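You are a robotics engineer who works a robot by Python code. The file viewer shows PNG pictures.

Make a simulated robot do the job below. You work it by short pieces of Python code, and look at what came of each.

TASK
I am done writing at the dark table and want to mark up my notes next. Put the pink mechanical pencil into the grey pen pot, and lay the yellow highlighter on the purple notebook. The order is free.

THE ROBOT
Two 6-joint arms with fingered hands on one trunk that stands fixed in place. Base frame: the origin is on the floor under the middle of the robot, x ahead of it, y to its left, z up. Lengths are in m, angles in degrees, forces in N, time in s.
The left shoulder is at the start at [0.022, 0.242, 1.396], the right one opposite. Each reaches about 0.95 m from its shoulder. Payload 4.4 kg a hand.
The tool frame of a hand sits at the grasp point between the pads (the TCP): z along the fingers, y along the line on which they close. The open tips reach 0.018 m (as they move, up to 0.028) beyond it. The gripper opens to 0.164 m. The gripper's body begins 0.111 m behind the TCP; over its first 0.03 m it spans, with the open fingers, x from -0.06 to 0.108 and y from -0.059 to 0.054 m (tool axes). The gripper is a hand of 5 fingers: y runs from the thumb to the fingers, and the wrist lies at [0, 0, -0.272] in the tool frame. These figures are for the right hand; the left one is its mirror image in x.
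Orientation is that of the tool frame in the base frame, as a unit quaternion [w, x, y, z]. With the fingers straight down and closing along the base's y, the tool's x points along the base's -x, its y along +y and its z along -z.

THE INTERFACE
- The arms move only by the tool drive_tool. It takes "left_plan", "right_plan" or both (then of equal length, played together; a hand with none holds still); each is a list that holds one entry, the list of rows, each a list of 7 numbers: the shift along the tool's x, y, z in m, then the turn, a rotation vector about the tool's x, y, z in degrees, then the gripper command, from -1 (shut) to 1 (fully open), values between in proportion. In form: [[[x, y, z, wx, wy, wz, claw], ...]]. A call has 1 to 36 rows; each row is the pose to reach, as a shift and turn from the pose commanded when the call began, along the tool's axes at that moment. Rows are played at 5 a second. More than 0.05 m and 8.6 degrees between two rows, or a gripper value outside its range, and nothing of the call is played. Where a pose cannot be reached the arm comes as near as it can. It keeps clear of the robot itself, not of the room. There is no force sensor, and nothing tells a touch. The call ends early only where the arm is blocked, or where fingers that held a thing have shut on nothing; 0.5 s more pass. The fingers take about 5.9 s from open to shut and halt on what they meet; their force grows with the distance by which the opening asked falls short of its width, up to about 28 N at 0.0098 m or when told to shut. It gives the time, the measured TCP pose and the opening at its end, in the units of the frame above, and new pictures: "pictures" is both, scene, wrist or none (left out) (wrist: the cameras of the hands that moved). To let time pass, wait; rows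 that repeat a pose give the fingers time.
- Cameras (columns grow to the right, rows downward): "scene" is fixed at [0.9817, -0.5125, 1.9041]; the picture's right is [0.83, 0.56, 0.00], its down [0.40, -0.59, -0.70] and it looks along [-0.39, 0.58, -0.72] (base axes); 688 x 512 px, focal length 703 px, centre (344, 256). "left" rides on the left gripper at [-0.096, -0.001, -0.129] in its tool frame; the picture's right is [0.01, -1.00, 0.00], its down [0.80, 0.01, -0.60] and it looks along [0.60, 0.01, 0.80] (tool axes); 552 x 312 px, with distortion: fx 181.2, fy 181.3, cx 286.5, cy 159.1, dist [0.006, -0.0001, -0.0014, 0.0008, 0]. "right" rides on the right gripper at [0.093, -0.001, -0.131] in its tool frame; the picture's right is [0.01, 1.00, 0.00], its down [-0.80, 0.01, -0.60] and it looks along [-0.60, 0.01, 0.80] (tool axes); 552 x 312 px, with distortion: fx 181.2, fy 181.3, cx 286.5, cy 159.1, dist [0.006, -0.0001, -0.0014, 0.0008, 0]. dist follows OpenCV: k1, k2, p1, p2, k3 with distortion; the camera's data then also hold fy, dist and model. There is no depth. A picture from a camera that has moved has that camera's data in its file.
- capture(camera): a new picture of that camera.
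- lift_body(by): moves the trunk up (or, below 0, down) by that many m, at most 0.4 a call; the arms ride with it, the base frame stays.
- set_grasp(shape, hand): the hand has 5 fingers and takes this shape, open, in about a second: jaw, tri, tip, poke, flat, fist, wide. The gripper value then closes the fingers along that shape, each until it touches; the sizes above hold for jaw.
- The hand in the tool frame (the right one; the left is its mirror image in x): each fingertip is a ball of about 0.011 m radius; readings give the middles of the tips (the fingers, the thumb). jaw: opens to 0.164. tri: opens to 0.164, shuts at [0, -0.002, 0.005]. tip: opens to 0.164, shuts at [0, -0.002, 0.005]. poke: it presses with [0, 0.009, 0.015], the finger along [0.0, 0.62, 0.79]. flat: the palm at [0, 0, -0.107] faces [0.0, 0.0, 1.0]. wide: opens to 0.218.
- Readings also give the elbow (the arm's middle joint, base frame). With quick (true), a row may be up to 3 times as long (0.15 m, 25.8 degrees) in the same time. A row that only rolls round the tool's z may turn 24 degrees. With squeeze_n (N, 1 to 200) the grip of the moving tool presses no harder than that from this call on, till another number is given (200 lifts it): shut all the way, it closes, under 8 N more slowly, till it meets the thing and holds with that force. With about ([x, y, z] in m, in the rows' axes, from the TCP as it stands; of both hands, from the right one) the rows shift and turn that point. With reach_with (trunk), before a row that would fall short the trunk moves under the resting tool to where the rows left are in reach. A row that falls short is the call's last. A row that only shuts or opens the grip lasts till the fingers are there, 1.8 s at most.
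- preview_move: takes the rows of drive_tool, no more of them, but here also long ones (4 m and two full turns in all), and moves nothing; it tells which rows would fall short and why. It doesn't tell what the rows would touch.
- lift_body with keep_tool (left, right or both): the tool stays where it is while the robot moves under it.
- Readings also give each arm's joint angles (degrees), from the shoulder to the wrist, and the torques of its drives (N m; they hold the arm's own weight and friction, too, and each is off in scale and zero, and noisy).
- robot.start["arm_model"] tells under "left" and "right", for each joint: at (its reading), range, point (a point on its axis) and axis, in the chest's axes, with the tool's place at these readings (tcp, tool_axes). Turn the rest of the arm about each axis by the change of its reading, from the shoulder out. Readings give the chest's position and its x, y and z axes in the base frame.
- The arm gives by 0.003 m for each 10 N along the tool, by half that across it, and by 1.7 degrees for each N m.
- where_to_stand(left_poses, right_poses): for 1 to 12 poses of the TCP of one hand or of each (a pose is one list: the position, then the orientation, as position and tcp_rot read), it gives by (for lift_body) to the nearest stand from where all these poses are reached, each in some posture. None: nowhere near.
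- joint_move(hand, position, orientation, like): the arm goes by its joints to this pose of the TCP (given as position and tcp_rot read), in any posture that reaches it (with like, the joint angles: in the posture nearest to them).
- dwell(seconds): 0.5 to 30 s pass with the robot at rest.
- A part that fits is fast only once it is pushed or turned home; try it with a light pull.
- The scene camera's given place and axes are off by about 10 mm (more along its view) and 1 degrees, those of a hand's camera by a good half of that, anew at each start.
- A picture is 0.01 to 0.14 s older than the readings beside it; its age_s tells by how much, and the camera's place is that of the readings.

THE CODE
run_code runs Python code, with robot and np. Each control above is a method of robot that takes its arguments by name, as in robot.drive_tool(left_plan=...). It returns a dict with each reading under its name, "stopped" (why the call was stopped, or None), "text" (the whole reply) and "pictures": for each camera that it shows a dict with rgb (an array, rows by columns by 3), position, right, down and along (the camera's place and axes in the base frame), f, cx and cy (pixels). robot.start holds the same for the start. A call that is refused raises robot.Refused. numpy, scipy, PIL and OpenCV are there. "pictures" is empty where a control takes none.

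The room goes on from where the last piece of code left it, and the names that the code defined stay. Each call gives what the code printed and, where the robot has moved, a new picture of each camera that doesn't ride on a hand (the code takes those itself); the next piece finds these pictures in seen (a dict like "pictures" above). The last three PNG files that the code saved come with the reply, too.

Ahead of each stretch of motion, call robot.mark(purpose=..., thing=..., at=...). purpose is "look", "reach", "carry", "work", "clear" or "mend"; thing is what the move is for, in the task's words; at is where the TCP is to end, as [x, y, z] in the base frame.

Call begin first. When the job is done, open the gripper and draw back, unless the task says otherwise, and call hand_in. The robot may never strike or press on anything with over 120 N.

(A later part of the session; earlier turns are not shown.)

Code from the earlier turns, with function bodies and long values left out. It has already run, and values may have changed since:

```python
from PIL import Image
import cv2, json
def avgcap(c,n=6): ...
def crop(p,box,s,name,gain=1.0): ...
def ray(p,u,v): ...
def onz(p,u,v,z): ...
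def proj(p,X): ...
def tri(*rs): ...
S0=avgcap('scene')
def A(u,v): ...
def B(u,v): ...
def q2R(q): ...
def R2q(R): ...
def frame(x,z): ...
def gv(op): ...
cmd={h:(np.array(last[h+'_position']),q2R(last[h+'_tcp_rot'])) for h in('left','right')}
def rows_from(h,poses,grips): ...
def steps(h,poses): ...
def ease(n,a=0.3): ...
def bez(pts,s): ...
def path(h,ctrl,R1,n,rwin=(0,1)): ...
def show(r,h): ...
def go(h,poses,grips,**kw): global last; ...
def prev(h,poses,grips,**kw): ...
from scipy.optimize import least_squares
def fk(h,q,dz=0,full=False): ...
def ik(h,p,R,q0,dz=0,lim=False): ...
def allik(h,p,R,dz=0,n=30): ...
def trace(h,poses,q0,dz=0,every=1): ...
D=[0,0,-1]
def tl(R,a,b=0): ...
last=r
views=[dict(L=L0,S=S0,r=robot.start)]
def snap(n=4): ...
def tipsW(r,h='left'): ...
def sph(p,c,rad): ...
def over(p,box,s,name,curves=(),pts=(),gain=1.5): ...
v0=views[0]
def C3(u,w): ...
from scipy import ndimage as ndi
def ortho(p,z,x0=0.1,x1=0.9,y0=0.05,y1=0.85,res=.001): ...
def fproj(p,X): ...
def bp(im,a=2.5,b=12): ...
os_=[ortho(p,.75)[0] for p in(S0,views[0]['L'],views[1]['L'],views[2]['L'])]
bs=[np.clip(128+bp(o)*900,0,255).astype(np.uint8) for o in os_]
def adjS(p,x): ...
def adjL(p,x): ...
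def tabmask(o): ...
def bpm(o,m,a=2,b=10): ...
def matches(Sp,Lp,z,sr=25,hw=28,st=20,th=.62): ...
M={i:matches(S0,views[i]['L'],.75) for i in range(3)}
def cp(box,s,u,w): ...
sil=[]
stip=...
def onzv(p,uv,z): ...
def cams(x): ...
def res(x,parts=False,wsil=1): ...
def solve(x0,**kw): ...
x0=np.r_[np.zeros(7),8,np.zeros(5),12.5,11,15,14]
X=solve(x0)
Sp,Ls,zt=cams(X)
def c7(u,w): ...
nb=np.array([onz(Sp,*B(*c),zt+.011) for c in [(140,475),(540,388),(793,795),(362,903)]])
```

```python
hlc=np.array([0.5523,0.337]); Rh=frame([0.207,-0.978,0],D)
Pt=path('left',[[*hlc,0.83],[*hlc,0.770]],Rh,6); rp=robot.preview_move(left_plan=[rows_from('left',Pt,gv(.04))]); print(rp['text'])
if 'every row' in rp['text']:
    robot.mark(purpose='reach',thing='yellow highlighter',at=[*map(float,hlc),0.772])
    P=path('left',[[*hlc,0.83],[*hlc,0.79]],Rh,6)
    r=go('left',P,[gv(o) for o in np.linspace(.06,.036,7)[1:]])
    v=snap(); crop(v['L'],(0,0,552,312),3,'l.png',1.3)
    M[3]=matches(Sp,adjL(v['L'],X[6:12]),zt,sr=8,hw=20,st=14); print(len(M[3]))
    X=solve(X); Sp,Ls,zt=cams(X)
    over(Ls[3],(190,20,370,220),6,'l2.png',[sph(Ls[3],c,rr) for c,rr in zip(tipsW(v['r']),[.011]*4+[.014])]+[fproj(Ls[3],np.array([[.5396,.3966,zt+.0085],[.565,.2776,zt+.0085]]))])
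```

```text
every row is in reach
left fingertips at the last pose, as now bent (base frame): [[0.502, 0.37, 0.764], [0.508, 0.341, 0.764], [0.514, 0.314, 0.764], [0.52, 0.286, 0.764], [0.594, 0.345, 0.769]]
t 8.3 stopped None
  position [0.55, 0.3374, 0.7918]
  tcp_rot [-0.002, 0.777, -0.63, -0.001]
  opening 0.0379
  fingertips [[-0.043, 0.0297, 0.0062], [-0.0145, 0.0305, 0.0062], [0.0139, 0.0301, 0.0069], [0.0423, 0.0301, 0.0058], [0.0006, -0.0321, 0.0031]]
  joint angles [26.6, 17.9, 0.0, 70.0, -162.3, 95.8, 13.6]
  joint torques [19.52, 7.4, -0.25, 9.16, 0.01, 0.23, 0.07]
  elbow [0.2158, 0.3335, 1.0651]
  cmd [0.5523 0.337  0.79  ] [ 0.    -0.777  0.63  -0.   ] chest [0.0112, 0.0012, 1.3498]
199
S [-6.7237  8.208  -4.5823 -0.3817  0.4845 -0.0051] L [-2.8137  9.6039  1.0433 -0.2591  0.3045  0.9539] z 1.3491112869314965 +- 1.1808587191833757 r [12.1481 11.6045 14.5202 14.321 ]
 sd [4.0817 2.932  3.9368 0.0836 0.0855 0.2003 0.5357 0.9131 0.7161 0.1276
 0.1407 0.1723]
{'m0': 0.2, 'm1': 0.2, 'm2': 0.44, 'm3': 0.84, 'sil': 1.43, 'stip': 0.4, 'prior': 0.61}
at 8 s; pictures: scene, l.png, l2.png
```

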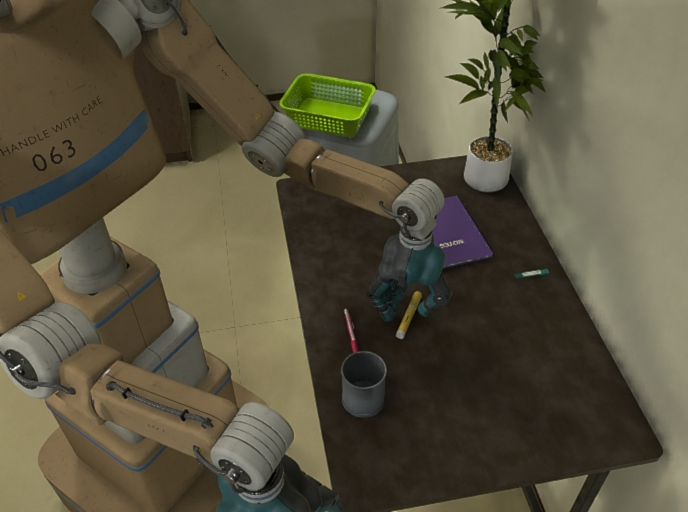

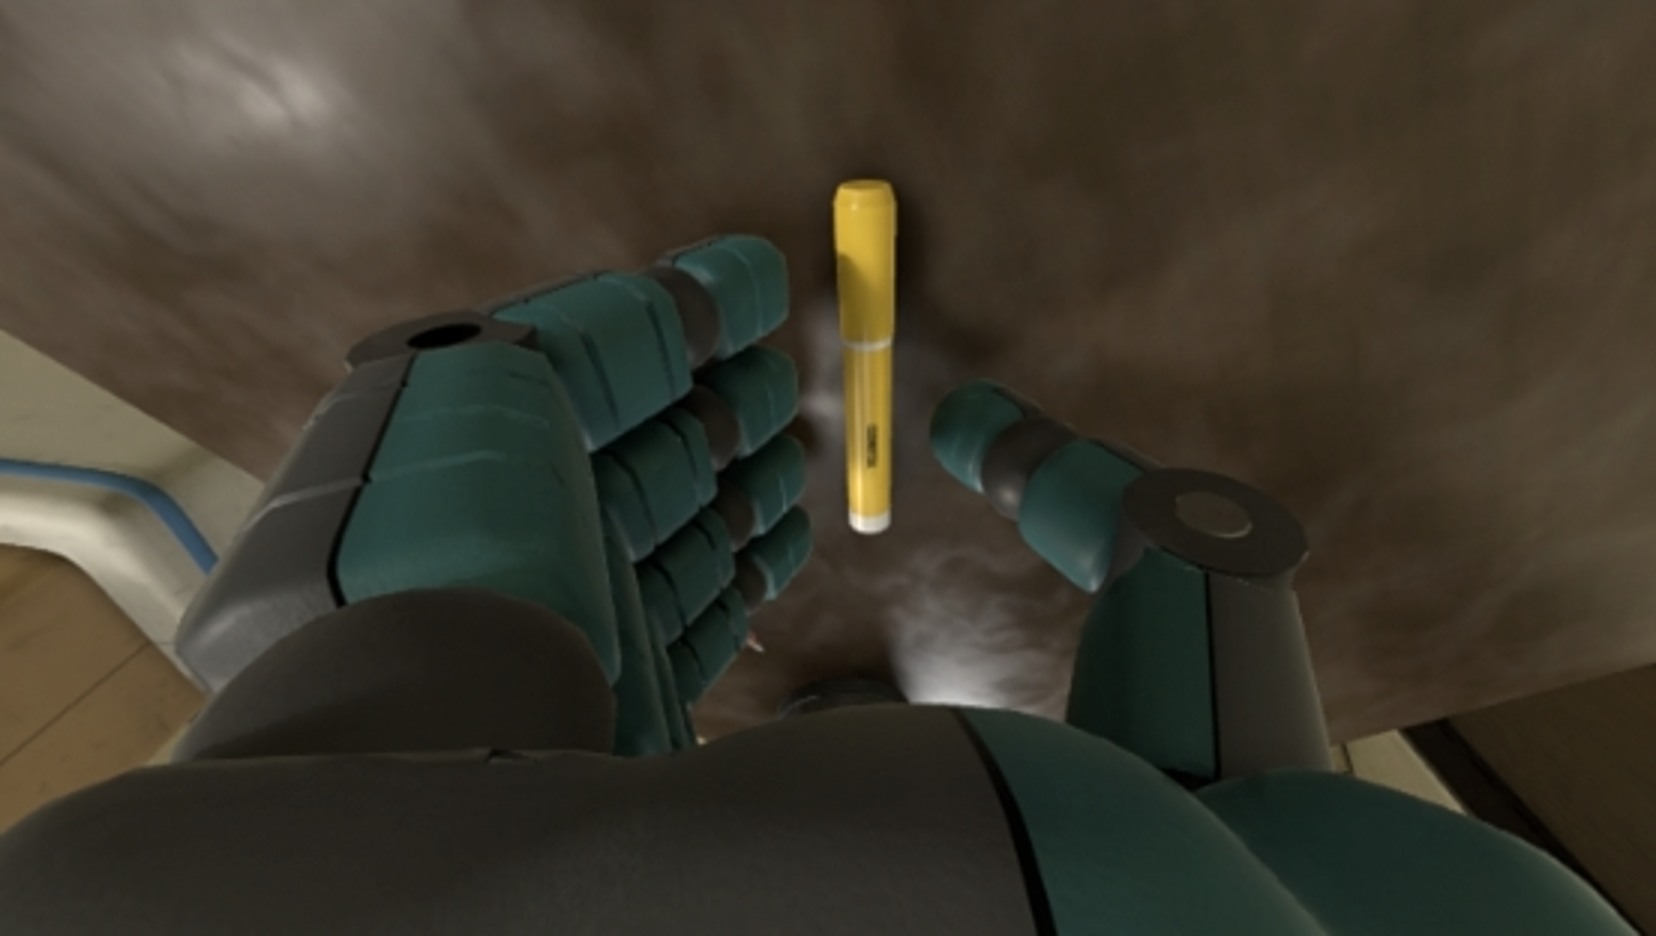

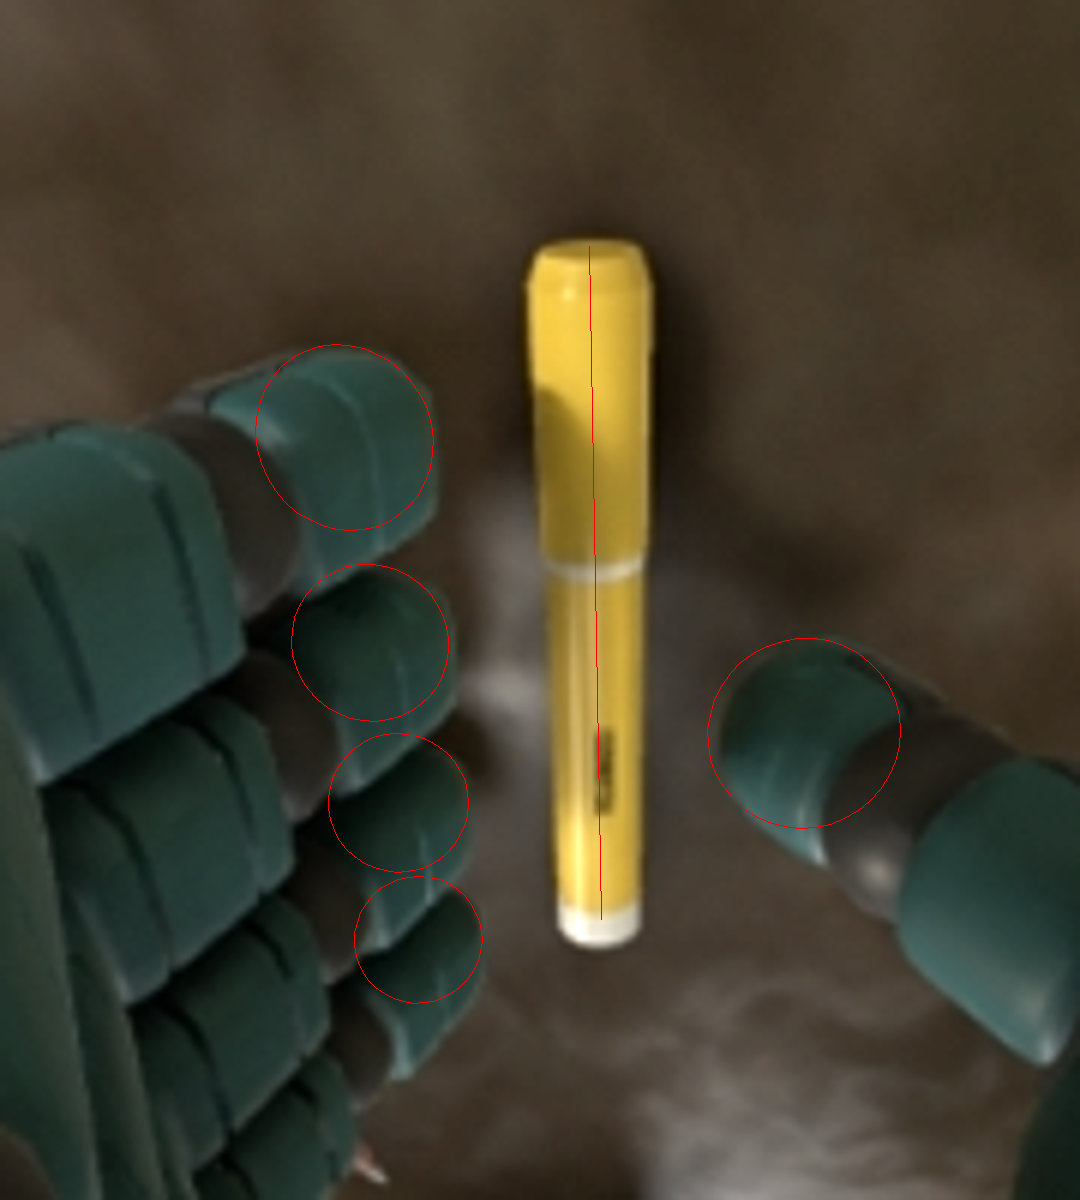

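```python
print('pencil tip',onz(Ls[3],*cp((190,20),6,386,1181),zt+.004))
P=path('left',[cmd['left'][0]+[0.0018,0,-0.0218]],Rh,4)
r=go('left',P,gv(.036))
v=snap(); crop(v['L'],(190,40,370,240),5,'l1.png',1.5)
r=go('left',[cmd['left']],-1,squeeze_n=8)
vg=dict(L=avgcap('left',4),S=avgcap('scene',4),r=r); crop(vg['L'],(190,40,370,240),5,'l2.png',1.5); crop(vg['S'],(340,250,470,370),8,'s.png',1.6)
print(r['text'])
```

```text
pencil tip [0.5285 0.1763 0.7553]
t 9.4 stopped None
  position [0.5537, 0.3367, 0.7704]
  tcp_rot [-0.001, 0.777, -0.63, 0.0]
  opening 0.0362
  fingertips [[-0.0435, 0.0294, 0.0059], [-0.0134, 0.0291, 0.0063], [0.0133, 0.0285, 0.0058], [0.0426, 0.0286, 0.0065], [0.0006, -0.0321, 0.0031]]
  joint angles [27.1, 17.1, 0.0, 65.6, -163.0, 91.9, 12.7]
  joint torques [19.4, 6.61, 0.18, 8.71, -0.07, 0.02, 0.04]
  elbow [0.2198, 0.3317, 1.064]
  cmd [0.5541 0.337  0.7682] [-0.    -0.777  0.63   0.   ] chest [0.0111, 0.0012, 1.3499]
t 11.2 stopped None
  position [0.5538, 0.3367, 0.7706]
  tcp_rot [-0.002, 0.777, -0.63, 0.0]
  opening 0.0109
  fingertips [[-0.0425, 0.0159, 0.0059], [-0.0144, 0.0152, 0.0052], [0.0135, 0.0156, 0.0051], [0.0425, 0.0158, 0.0067], [0.0006, -0.02, 0.004]]
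  joint angles [27.0, 17.1, 0.0, 65.7, -163.0, 91.9, 12.8]
  joint torques [19.05, 7.29, 0.09, 7.58, 0.04, 0.27, 0.03]
  elbow [0.2198, 0.3317, 1.064]
  cmd [0.5541 0.337  0.7682] [-0.    -0.777  0.63   0.   ] chest [0.011, 0.0012, 1.3498]
time_s: 11.2
left_position: [0.5538, 0.3367, 0.7706]
left_tcp_rot: [-0.002, 0.777, -0.63, 0.0]
left_opening: 0.0109
left_shape: tri
left_fingertips: [[-0.0425, 0.0159, 0.0059], [-0.0144, 0.0152, 0.0052], [0.0135, 0.0156, 0.0051], [0.0425, 0.0158, 0.0067], [0.0006, -0.02, 0.004]]
left_joint angles: [27.0, 17.1, 0.0, 65.7, -163.0, 91.9, 12.8]
left_joint torques: [19.05, 7.29, 0.09, 7.58, 0.04, 0.27, 0.03]
left_elbow: [0.2198, 0.3317, 1.064]
right_position: [0.6607, -0.2415, 0.9155]
right_tcp_rot: [-0.001, 0.0, 1.0, 0.0]
right_opening: 0.164
right_shape: jaw
right_fingertips: [[0.0431, 0.0934, 0.0072], [0.014, 0.093, 0.0059], [-0.0142, 0.093, 0.0063], [-0.0432, 0.0926, 0.0073], [-0.0001, -0.0967, 0.004]]
right_joint angles: [50.8, 12.6, 0.0, 52.1, 14.4, -101.0, -83.4]
right_joint torques: [25.9, 7.16, -1.32, 7.37, 0.19, -0.03, 0.08]
right_elbow: [0.3308, -0.2725, 1.1603]
left joints allow a turn about the tool's z of: [180.0, -160.0]
trunk travel left (down, up): [-0.603, 0.139]
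chest position: [0.011, 0.0012, 1.3498]
chest axes: [[0.9999, 0.0, -0.0116], [0.0, 1.0, -0.0006], [0.0116, 0.0006, 0.9999]]
at 11 s; pictures: scene, l1.png, l2.png, s.png
```

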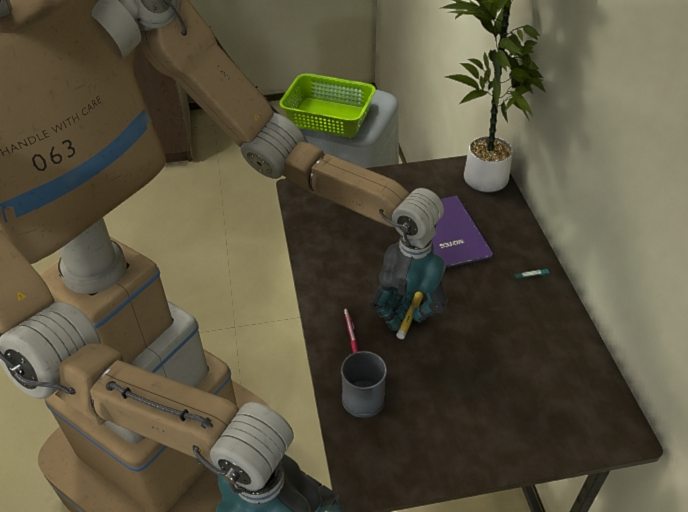

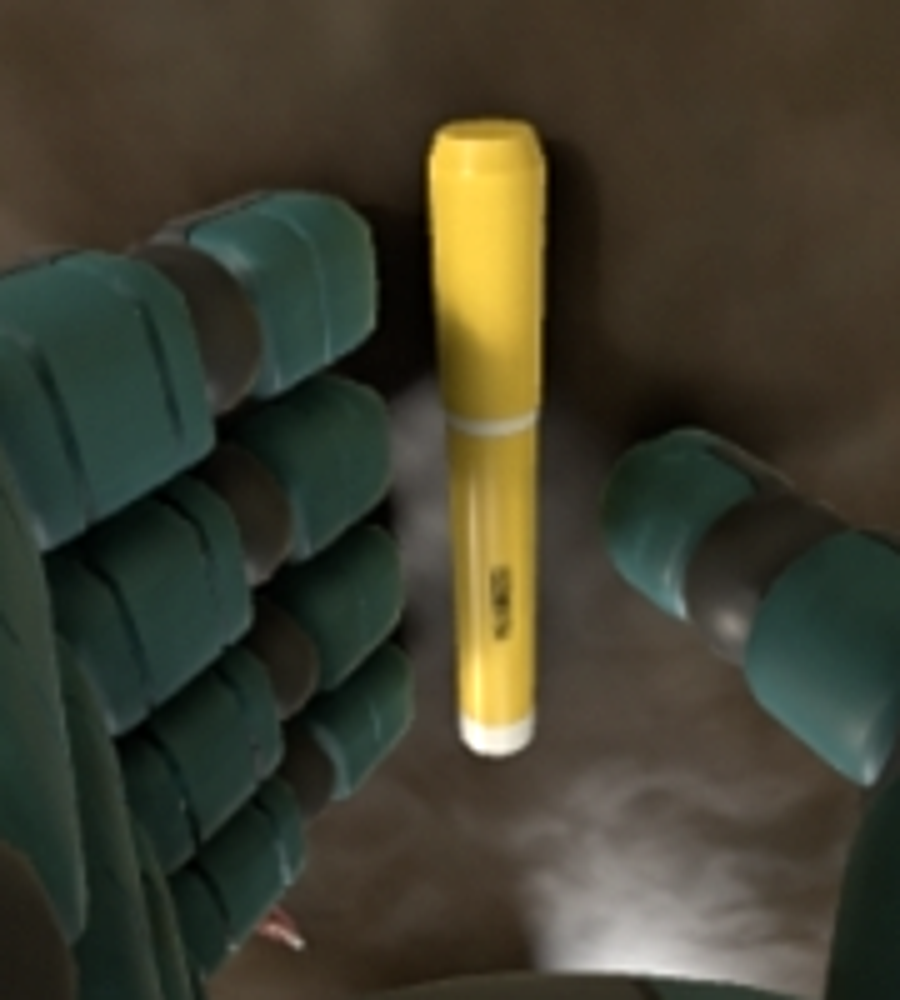

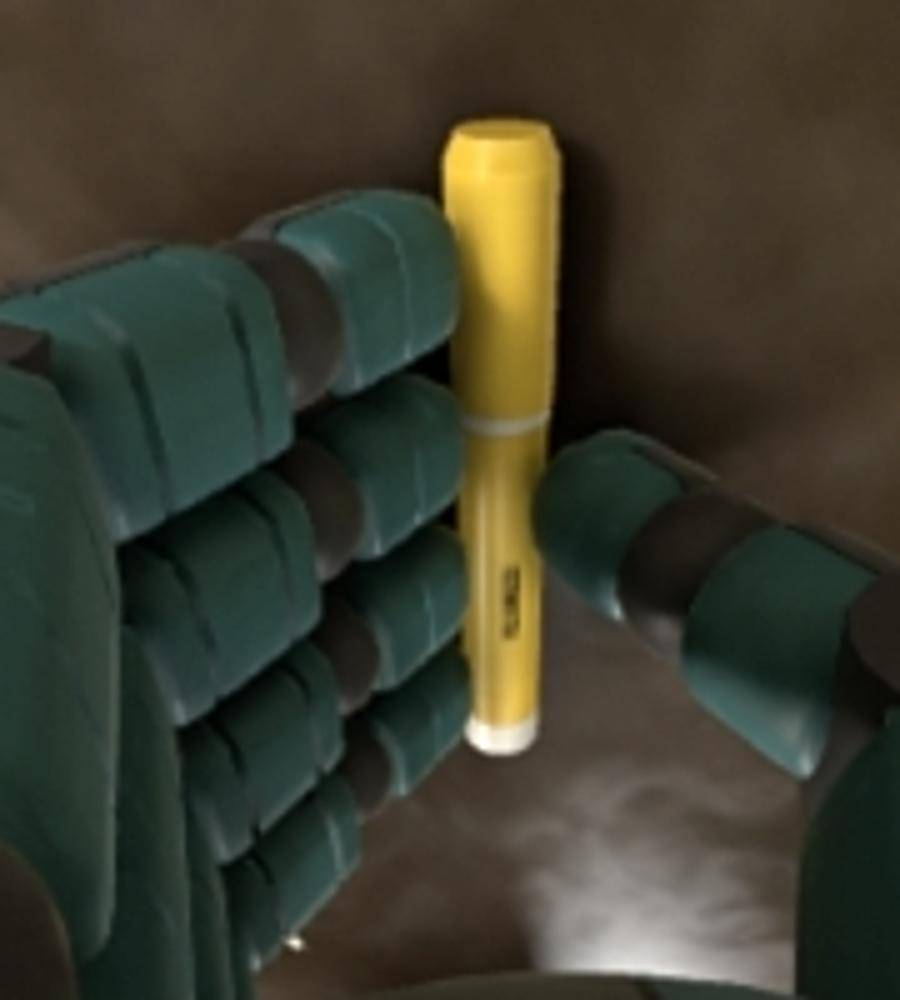

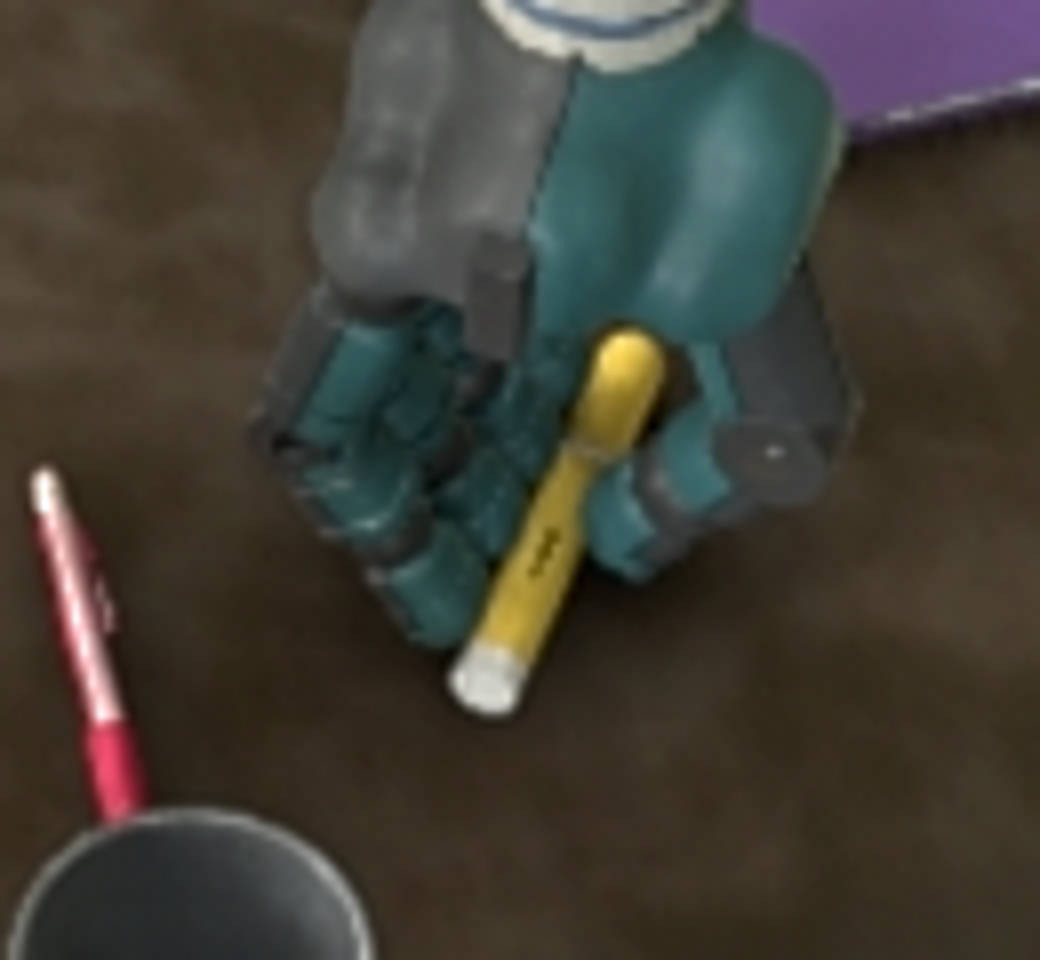

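```python
Rn=frame([0.6,-0.8,0],D); nbc=np.array([0.494,0.597]); p0=cmd['left'][0]
P=path('left',[p0+[0,0,.06],p0+[0,0.02,.085],[nbc[0]+.005,nbc[1]-.02,.85],[*nbc,.83],[*nbc,.795]],Rn,16)
rp=robot.preview_move(left_plan=[rows_from('left',P+[(np.array([*nbc,.778]),Rn)],-1)]); print(steps('left',P),rp['text'])
if 'every row' in rp['text']:
    robot.mark(purpose='carry',thing='yellow highlighter',at=[0.494,0.597,0.783])
    r=go('left',P,-1)
    v=snap(); crop(v['L'],(0,0,552,312),3,'l.png',1.3); crop(v['L'],(190,40,370,240),5,'l2.png',1.5); crop(v['S'],(380,140,560,290),7,'s.png',1.5)
```

```text
(np.float64(0.04170586837097352), np.float64(2.2249330695533898)) every row is in reach
left fingertips at the last pose, as now bent (base frame): [[0.454, 0.621, 0.774], [0.471, 0.598, 0.774], [0.488, 0.575, 0.774], [0.505, 0.552, 0.774], [0.508, 0.608, 0.776]]
t 12.6 stopped stopped in row 6 (left hand): the held thing left the tool; the commanded pose is now the measured one
  position [0.5459, 0.3673, 0.8219]
  tcp_rot [-0.003, 0.809, -0.588, 0.001]
  opening 0.0
  fingertips [[-0.0425, 0.0096, 0.0058], [-0.0143, 0.0092, 0.006], [0.014, 0.0093, 0.0068], [0.0427, 0.0091, 0.0057], [-0.0002, -0.0116, 0.0032]]
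  joint angles [25.9, 22.4, 0.0, 74.4, -158.1, 99.4, 19.6]
  joint torques [20.79, 9.35, -0.14, 8.52, 0.09, 0.09, 0.02]
  elbow [0.2101, 0.3606, 1.0692]
  cmd [0.494 0.597 0.795] [ 0.    -0.894  0.447  0.   ] chest [0.0104, 0.0013, 1.349]
at 13 s; pictures: scene, l.png, l2.png, s.png
```

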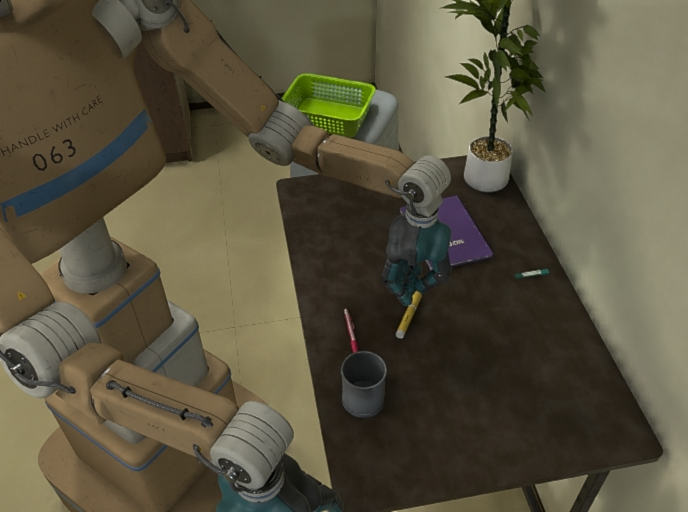

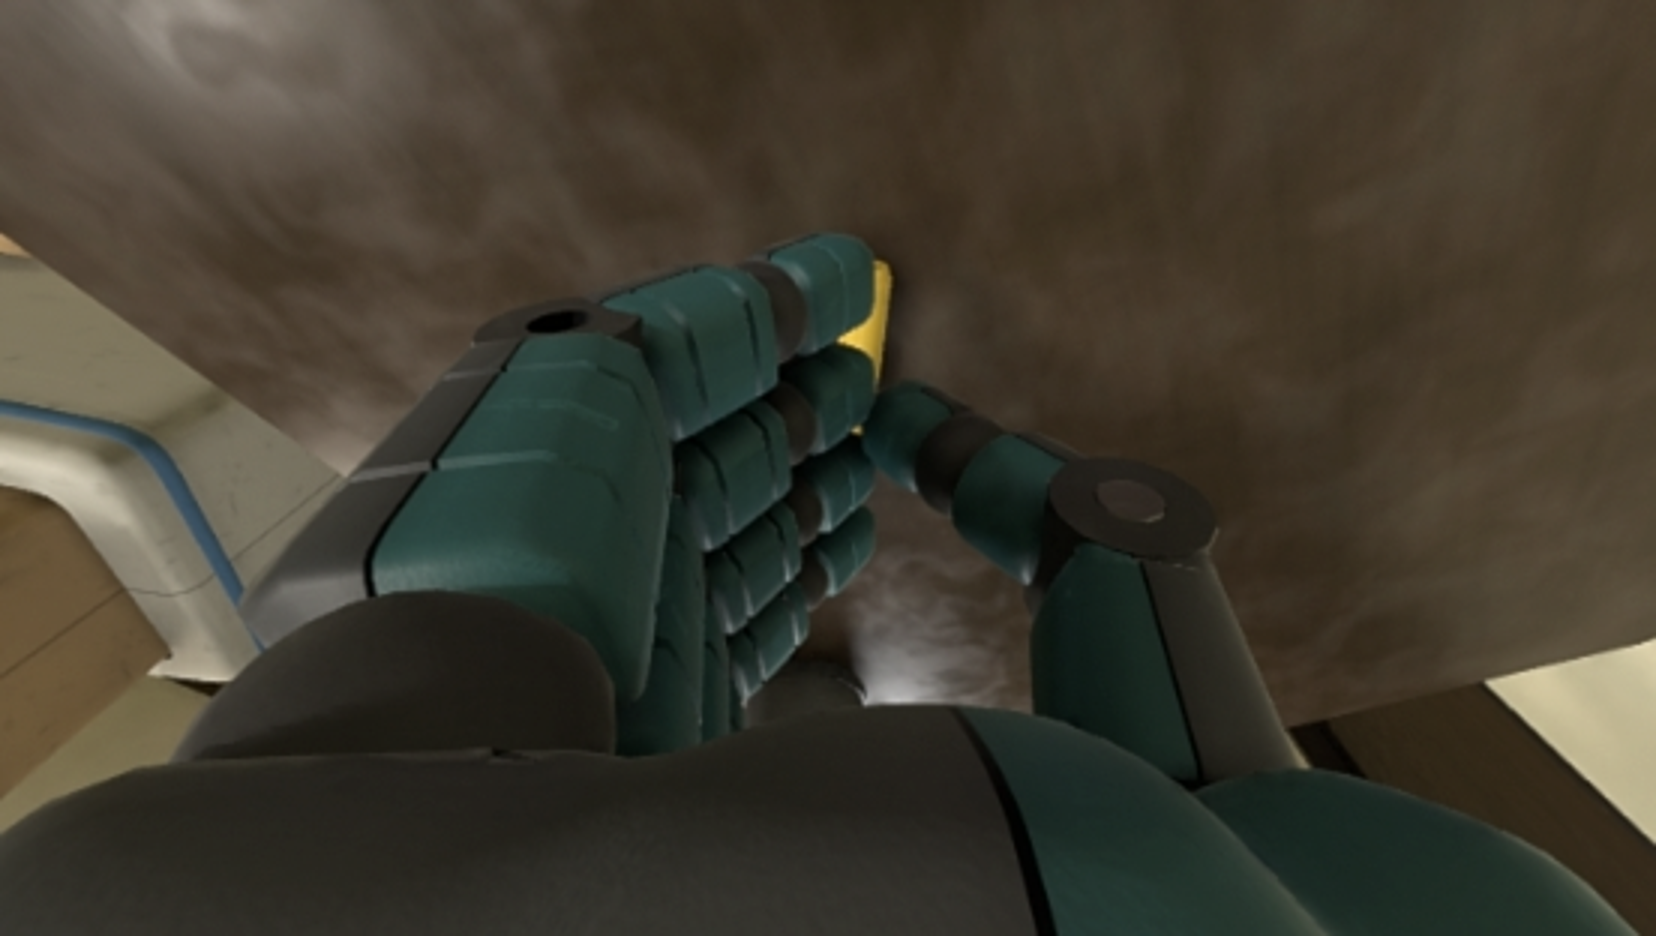

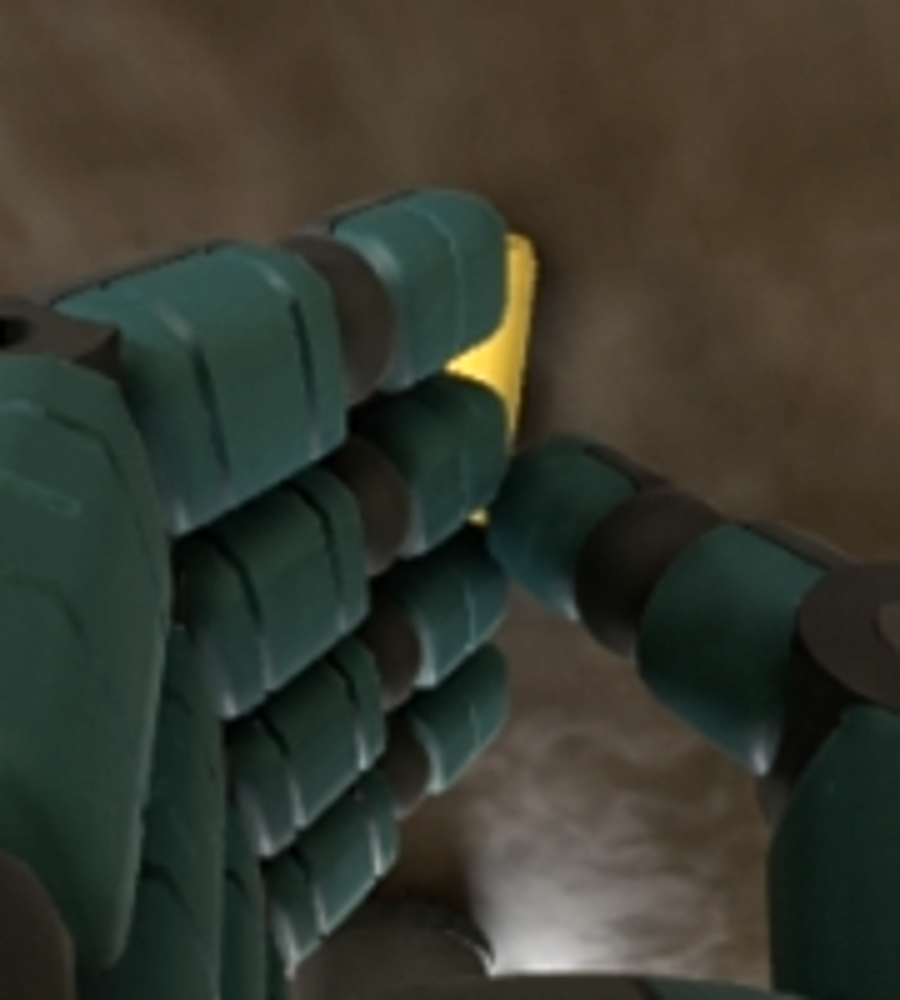

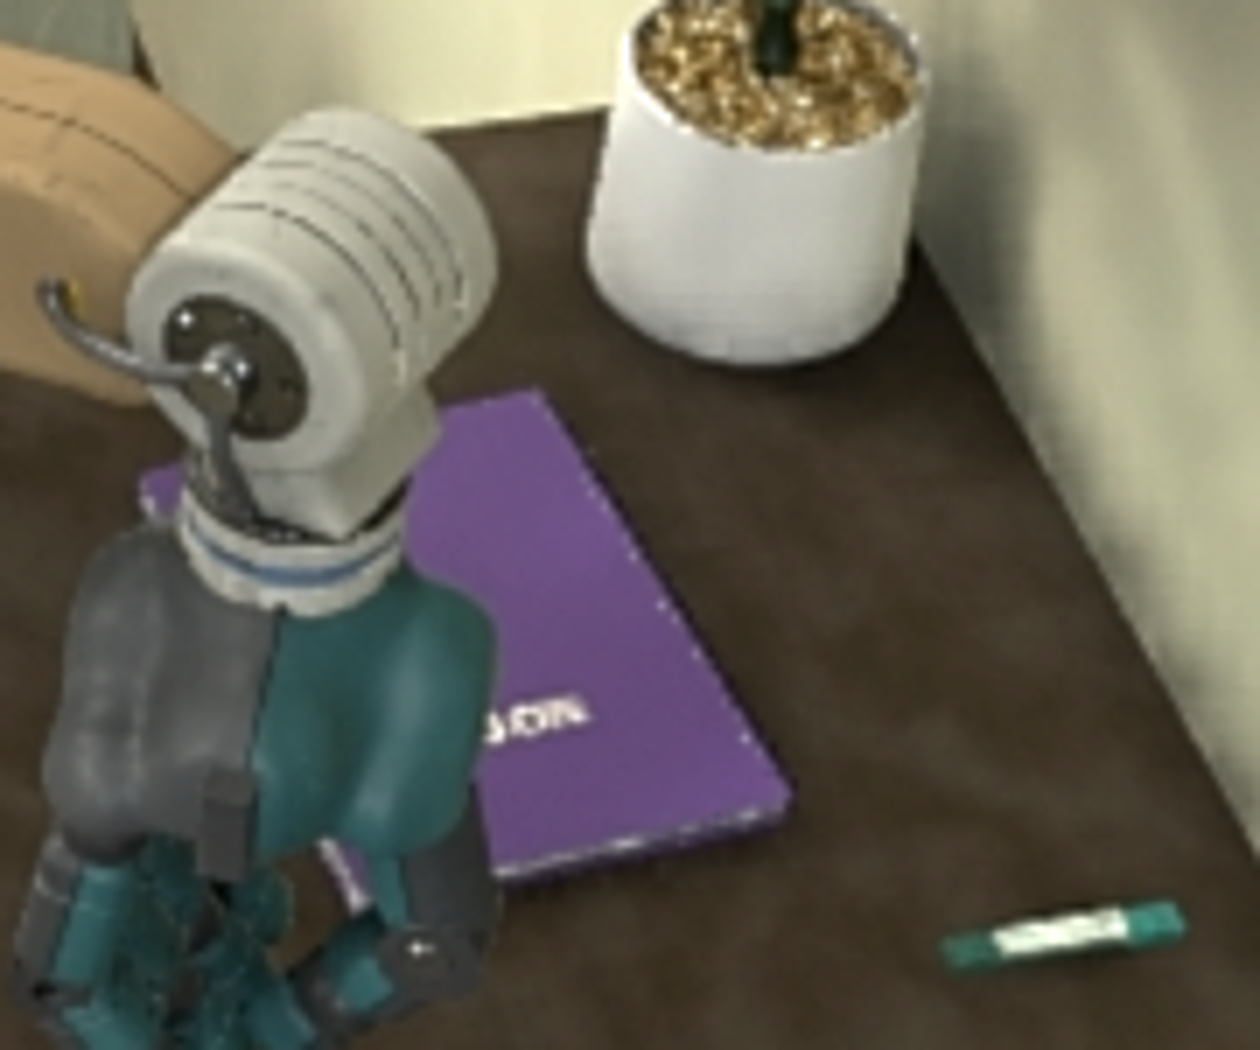

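```python
cmd['left']=(np.array(last['left_position']),q2R(last['left_tcp_rot']))
for i in(4,5): M[i]=matches(Sp,adjL(views[i]['L'],X[6:12]),zt,sr=8,hw=20,st=14)
X=solve(X); Sp,Ls,zt=cams(X)
Sn=avgcap('scene')
a=Image.fromarray(np.hstack([S0['rgb'][280:350,385:435],vg['S']['rgb'][280:350,385:435],Sn['rgb'][280:350,385:435]])); a.resize((1500,700),Image.BICUBIC).save('a.png')
def white(p):
    g=p['rgb'][325:345,390:412].astype(float); w=np.clip(g[...,2]-70,0,None); yy,xx=np.mgrid[325:345,390:412]; return (w*xx).sum()/w.sum(),(w*yy).sum()/w.sum()
for p in(S0,vg['S'],Sn): print(white(p),onz(Sp,*white(p),zt+.009))
RAD=[.011]*4+[.014]
Lg=adjL(vg['L'],X[6:12]); Sg=adjS(vg['S'],X[:6])
over(Sg,(365,275,455,350),12,'s.png',[sph(Sg,c,rr) for c,rr in zip(tipsW(vg['r']),RAD)],gain=2.2)
over(Lg,(240,55,340,205),8,'l.png',[sph(Lg,c,rr) for c,rr in zip(tipsW(vg['r']),RAD)],gain=2.2)
```

```text
S [-5.6659  6.8726 -1.9097 -0.4127  0.4667  0.0031] L [-3.2535  9.8123  1.0968 -0.2218  0.3481  0.9535] z 0.5546796403846255 +- 1.0988169642947978 r [11.9803 11.4031 14.4236 14.4777]
 sd [3.8045 2.7822 3.3897 0.0622 0.0691 0.1974 0.4689 0.8264 0.6921 0.0907
 0.1316 0.1653]
{'m0': 0.2, 'm1': 0.2, 'm2': 0.45, 'm3': 0.84, 'm4': 0.66, 'm5': 0.55, 'sil': 1.48, 'stip': 0.4, 'prior': 0.66}
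(np.float64(399.7498057498058), np.float64(333.84693084693083)) [0.5641 0.2803 0.7596]
(np.float64(400.3782608695652), np.float64(334.574347826087)) [0.5661 0.2794 0.7596]
(np.float64(399.368281938326), np.float64(333.66123348017624)) [0.5632 0.2803 0.7596]
at 13 s; pictures: a.png, s.png, l.png
```

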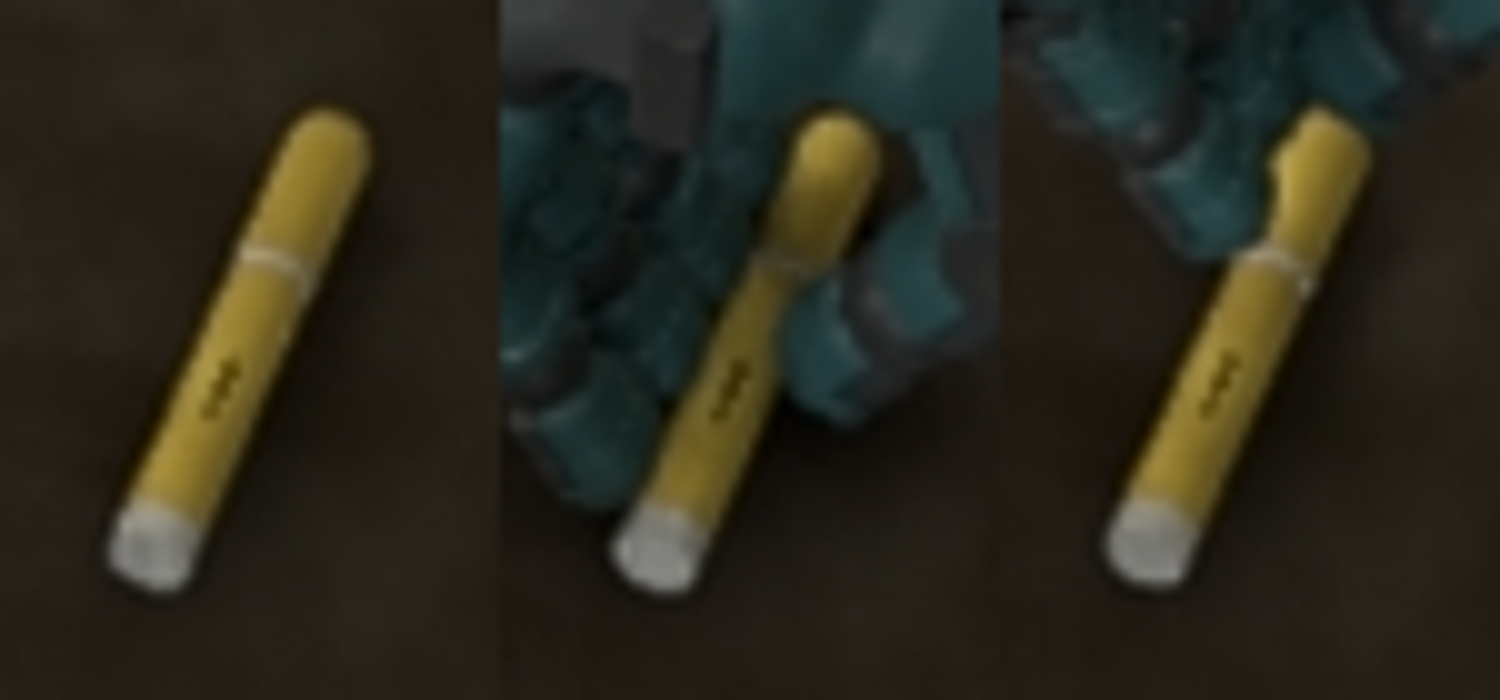

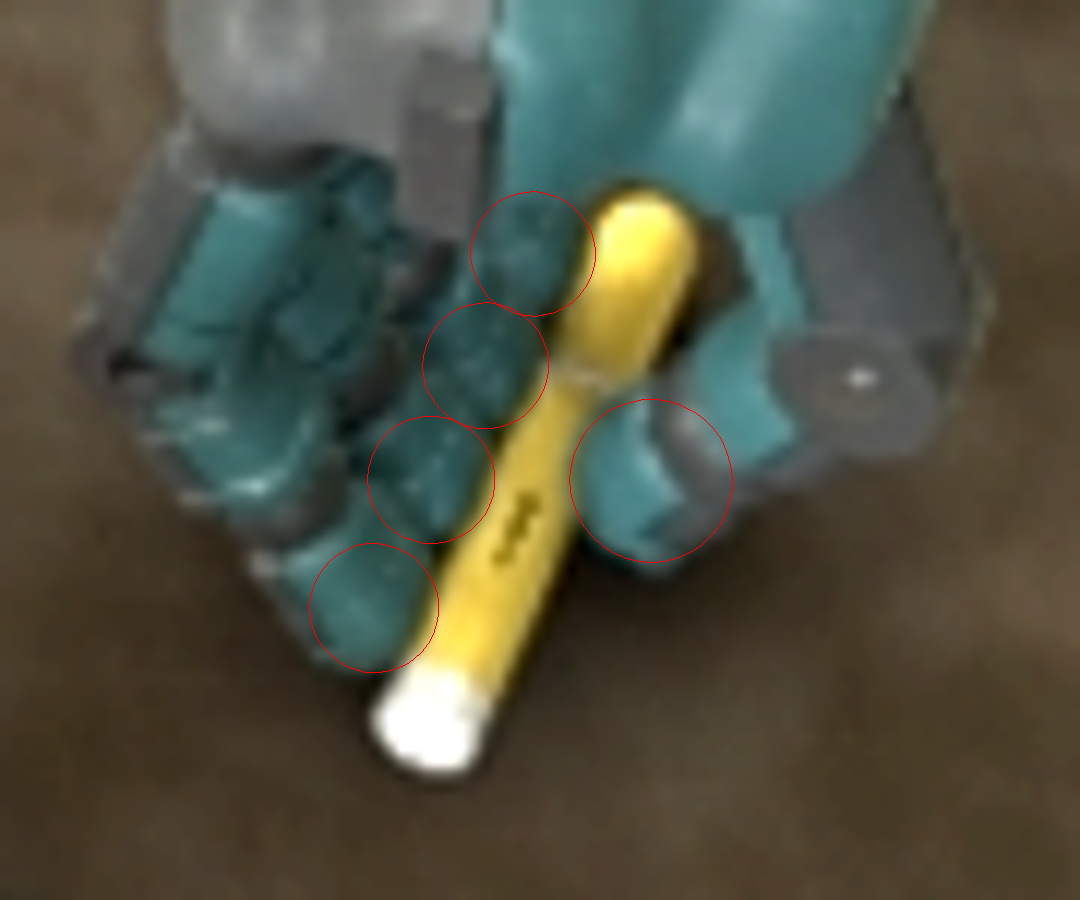

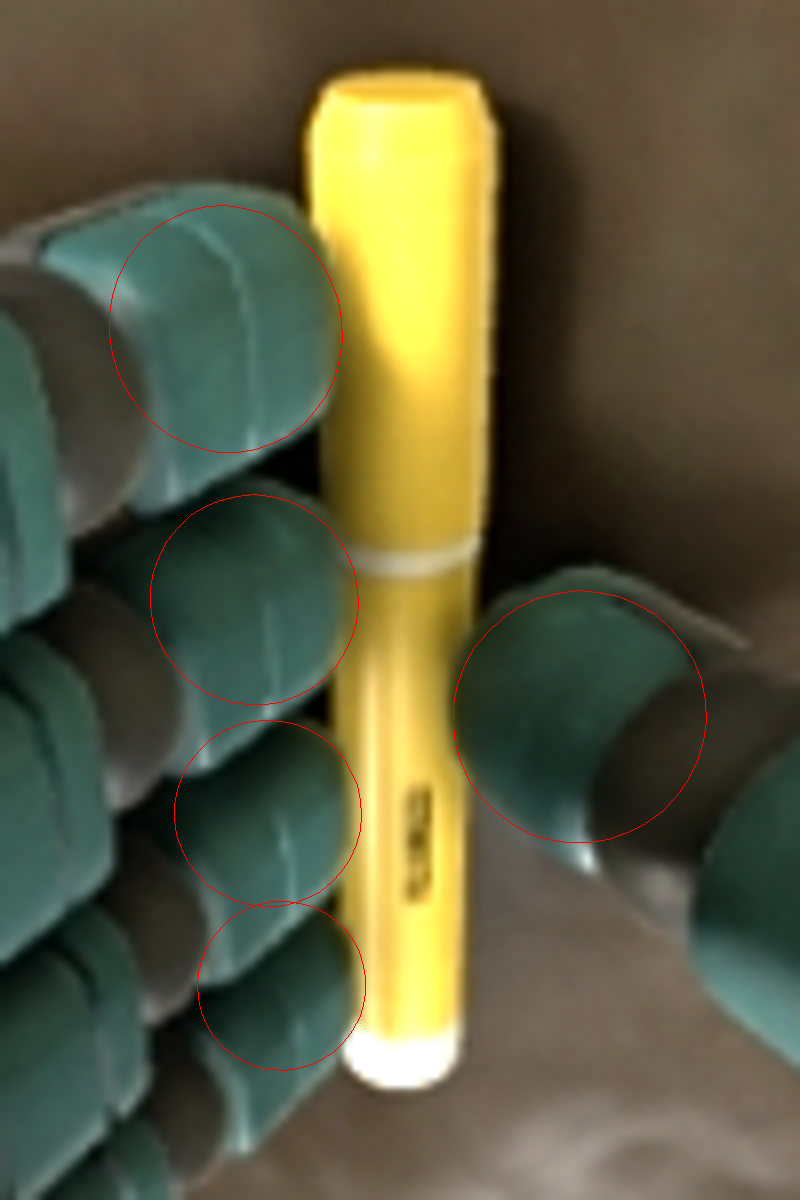

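```python
hlc=np.array([0.5513,0.337]); p0=cmd['left'][0]
robot.mark(purpose='mend',thing='yellow highlighter',at=[0.5513,0.337,0.766])
P=path('left',[[*hlc,.822],[*hlc,.815],[*hlc,.775],[*hlc,.765]],Rh,12,rwin=(0,.5))
for p,_ in P: print(p)
r=go('left',P,[gv(min(.034,.006*(i+1))) for i in range(12)])
v=snap(); crop(v['L'],(190,40,370,240),5,'l1.png',1.5)
```

```text
[0.5463 0.3653 0.8219]
[0.5472 0.36   0.8217]
[0.5485 0.3529 0.8207]
[0.5497 0.346  0.8176]
[0.5505 0.3414 0.812 ]
[0.551  0.3389 0.804 ]
[0.5512 0.3376 0.7943]
[0.5513 0.3371 0.7837]
[0.5513 0.337  0.7741]
[0.5513 0.337  0.7683]
[0.5513 0.337  0.7657]
[0.5513 0.337  0.765 ]
t 15.5 stopped None
  position [0.5527, 0.3348, 0.7703]
  tcp_rot [-0.003, 0.776, -0.631, 0.001]
  opening 0.0342
  fingertips [[-0.0437, 0.0274, 0.0059], [-0.0143, 0.028, 0.0059], [0.0146, 0.0283, 0.0065], [0.0423, 0.0277, 0.0058], [0.0, -0.0304, 0.004]]
  joint angles [27.0, 17.0, 0.0, 65.6, -163.1, 91.5, 12.6]
  joint torques [15.05, 4.89, 0.08, 5.96, 0.41, -0.11, 0.01]
  elbow [0.2145, 0.3298, 1.0637]
  cmd [0.5513 0.337  0.765 ] [ 0.     0.777 -0.63  -0.   ] chest [0.0094, 0.0009, 1.3497]
at 15 s; pictures: scene, l1.png
```

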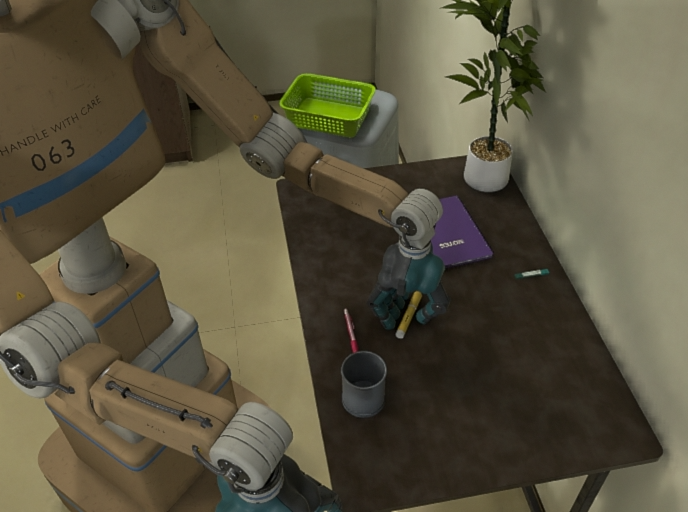

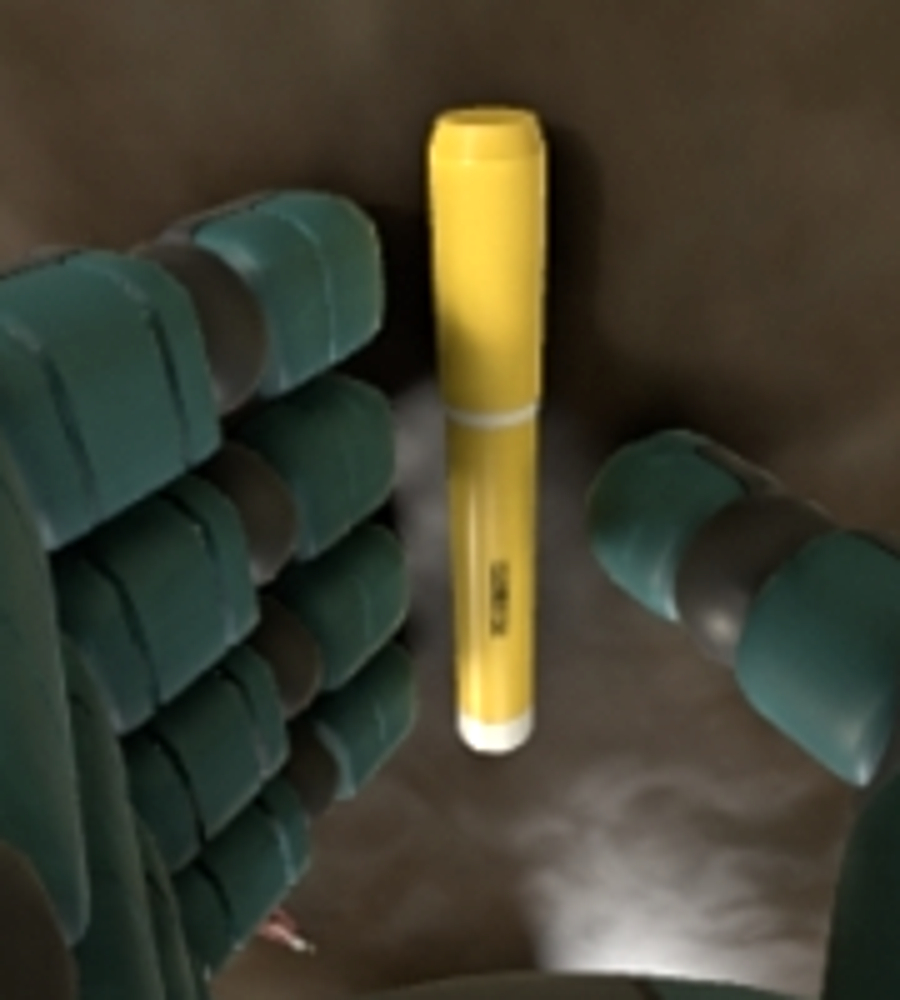

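```python
P=[(cmd['left'][0]+[0,0,.0045],Rh)]*2
r=go('left',P,[gv(.028),-1],squeeze_n=2.5)
vg2=dict(L=avgcap('left',4),S=avgcap('scene',4),r=r); crop(vg2['L'],(240,55,340,205),8,'l.png',2.2)
r2=robot.capture(camera='left'); print(r2['text'])
```

```text
t 18.2 stopped stopped in row 2 (left hand): the held thing left the tool; the commanded pose is now the measured one
  position [0.5508, 0.3359, 0.7701]
  tcp_rot [0.0, 0.776, -0.631, -0.001]
  opening 0.0282
  fingertips [[-0.0429, 0.0248, 0.0054], [-0.0141, 0.025, 0.0063], [0.0135, 0.0247, 0.0062], [0.0426, 0.0246, 0.0062], [0.0, -0.0252, 0.0027]]
  joint angles [26.8, 17.1, 0.0, 66.0, -162.9, 92.2, 12.7]
  joint torques [19.51, 6.87, -0.18, 8.35, 0.05, 0.28, 0.04]
  elbow [0.2184, 0.3293, 1.0625]
  cmd [0.5513 0.337  0.7695] [-0.     0.777 -0.63   0.   ] chest [0.0101, 0.0006, 1.3492]
taken
at 23 s; pictures: scene, l.png
```

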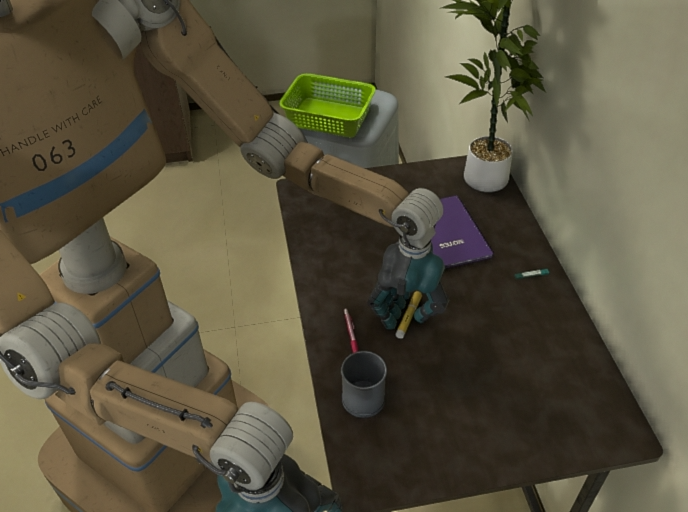

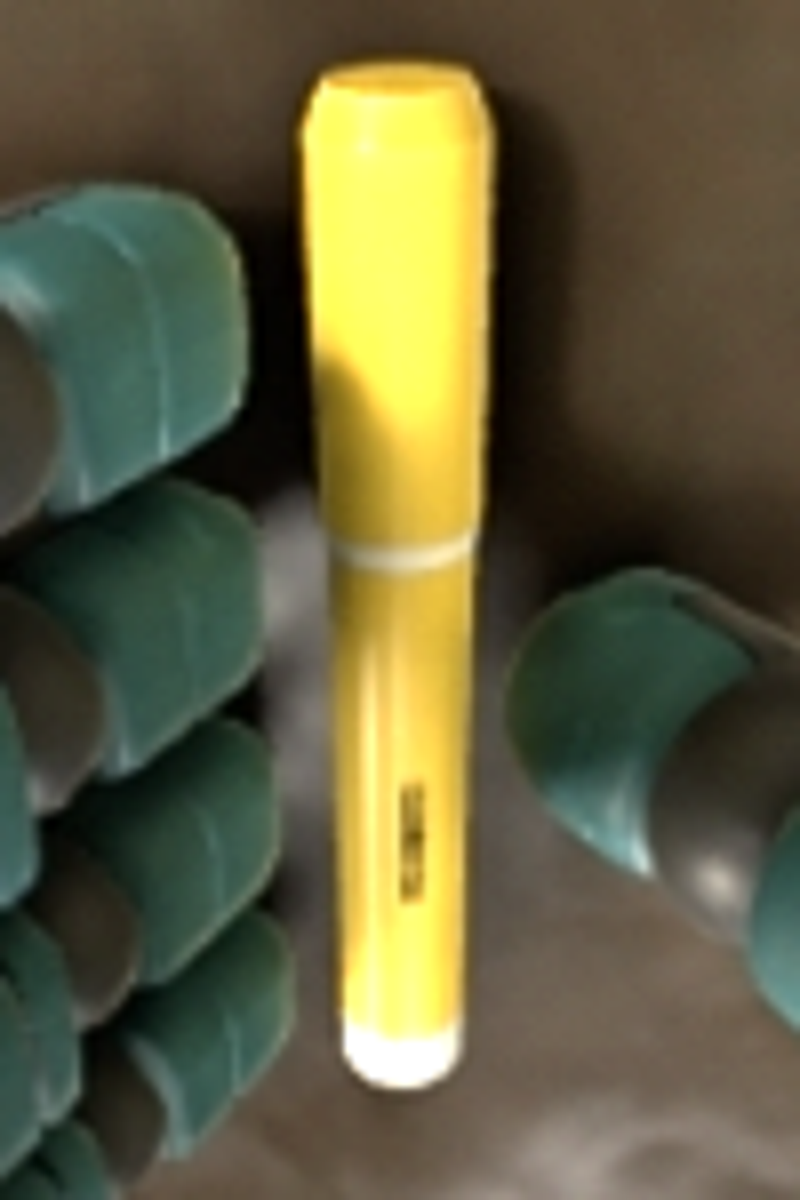

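```python
r=robot.dwell(seconds=0.5); last=r; show(r,'left')
p=robot.capture(camera='left')['pictures']['left']; crop(p,(240,55,340,205),8,'l.png',2.2)
```

```text
t 25.7 stopped None
  position [0.5508, 0.3359, 0.7701]
  tcp_rot [0.0, 0.776, -0.631, -0.001]
  opening 0.0282
  fingertips [[-0.0429, 0.0248, 0.0054], [-0.0141, 0.025, 0.0063], [0.0135, 0.0247, 0.0062], [0.0426, 0.0246, 0.0062], [0.0, -0.0252, 0.0027]]
  joint angles [26.8, 17.1, 0.0, 66.0, -162.9, 92.2, 12.7]
  joint torques [19.57, 6.96, -0.2, 8.42, 0.09, 0.23, 0.04]
  elbow [0.2184, 0.3293, 1.0625]
  cmd [0.5513 0.337  0.7695] [-0.     0.777 -0.63   0.   ] chest [0.0101, 0.0006, 1.3492]
at 27 s; pictures: scene, l.png
```

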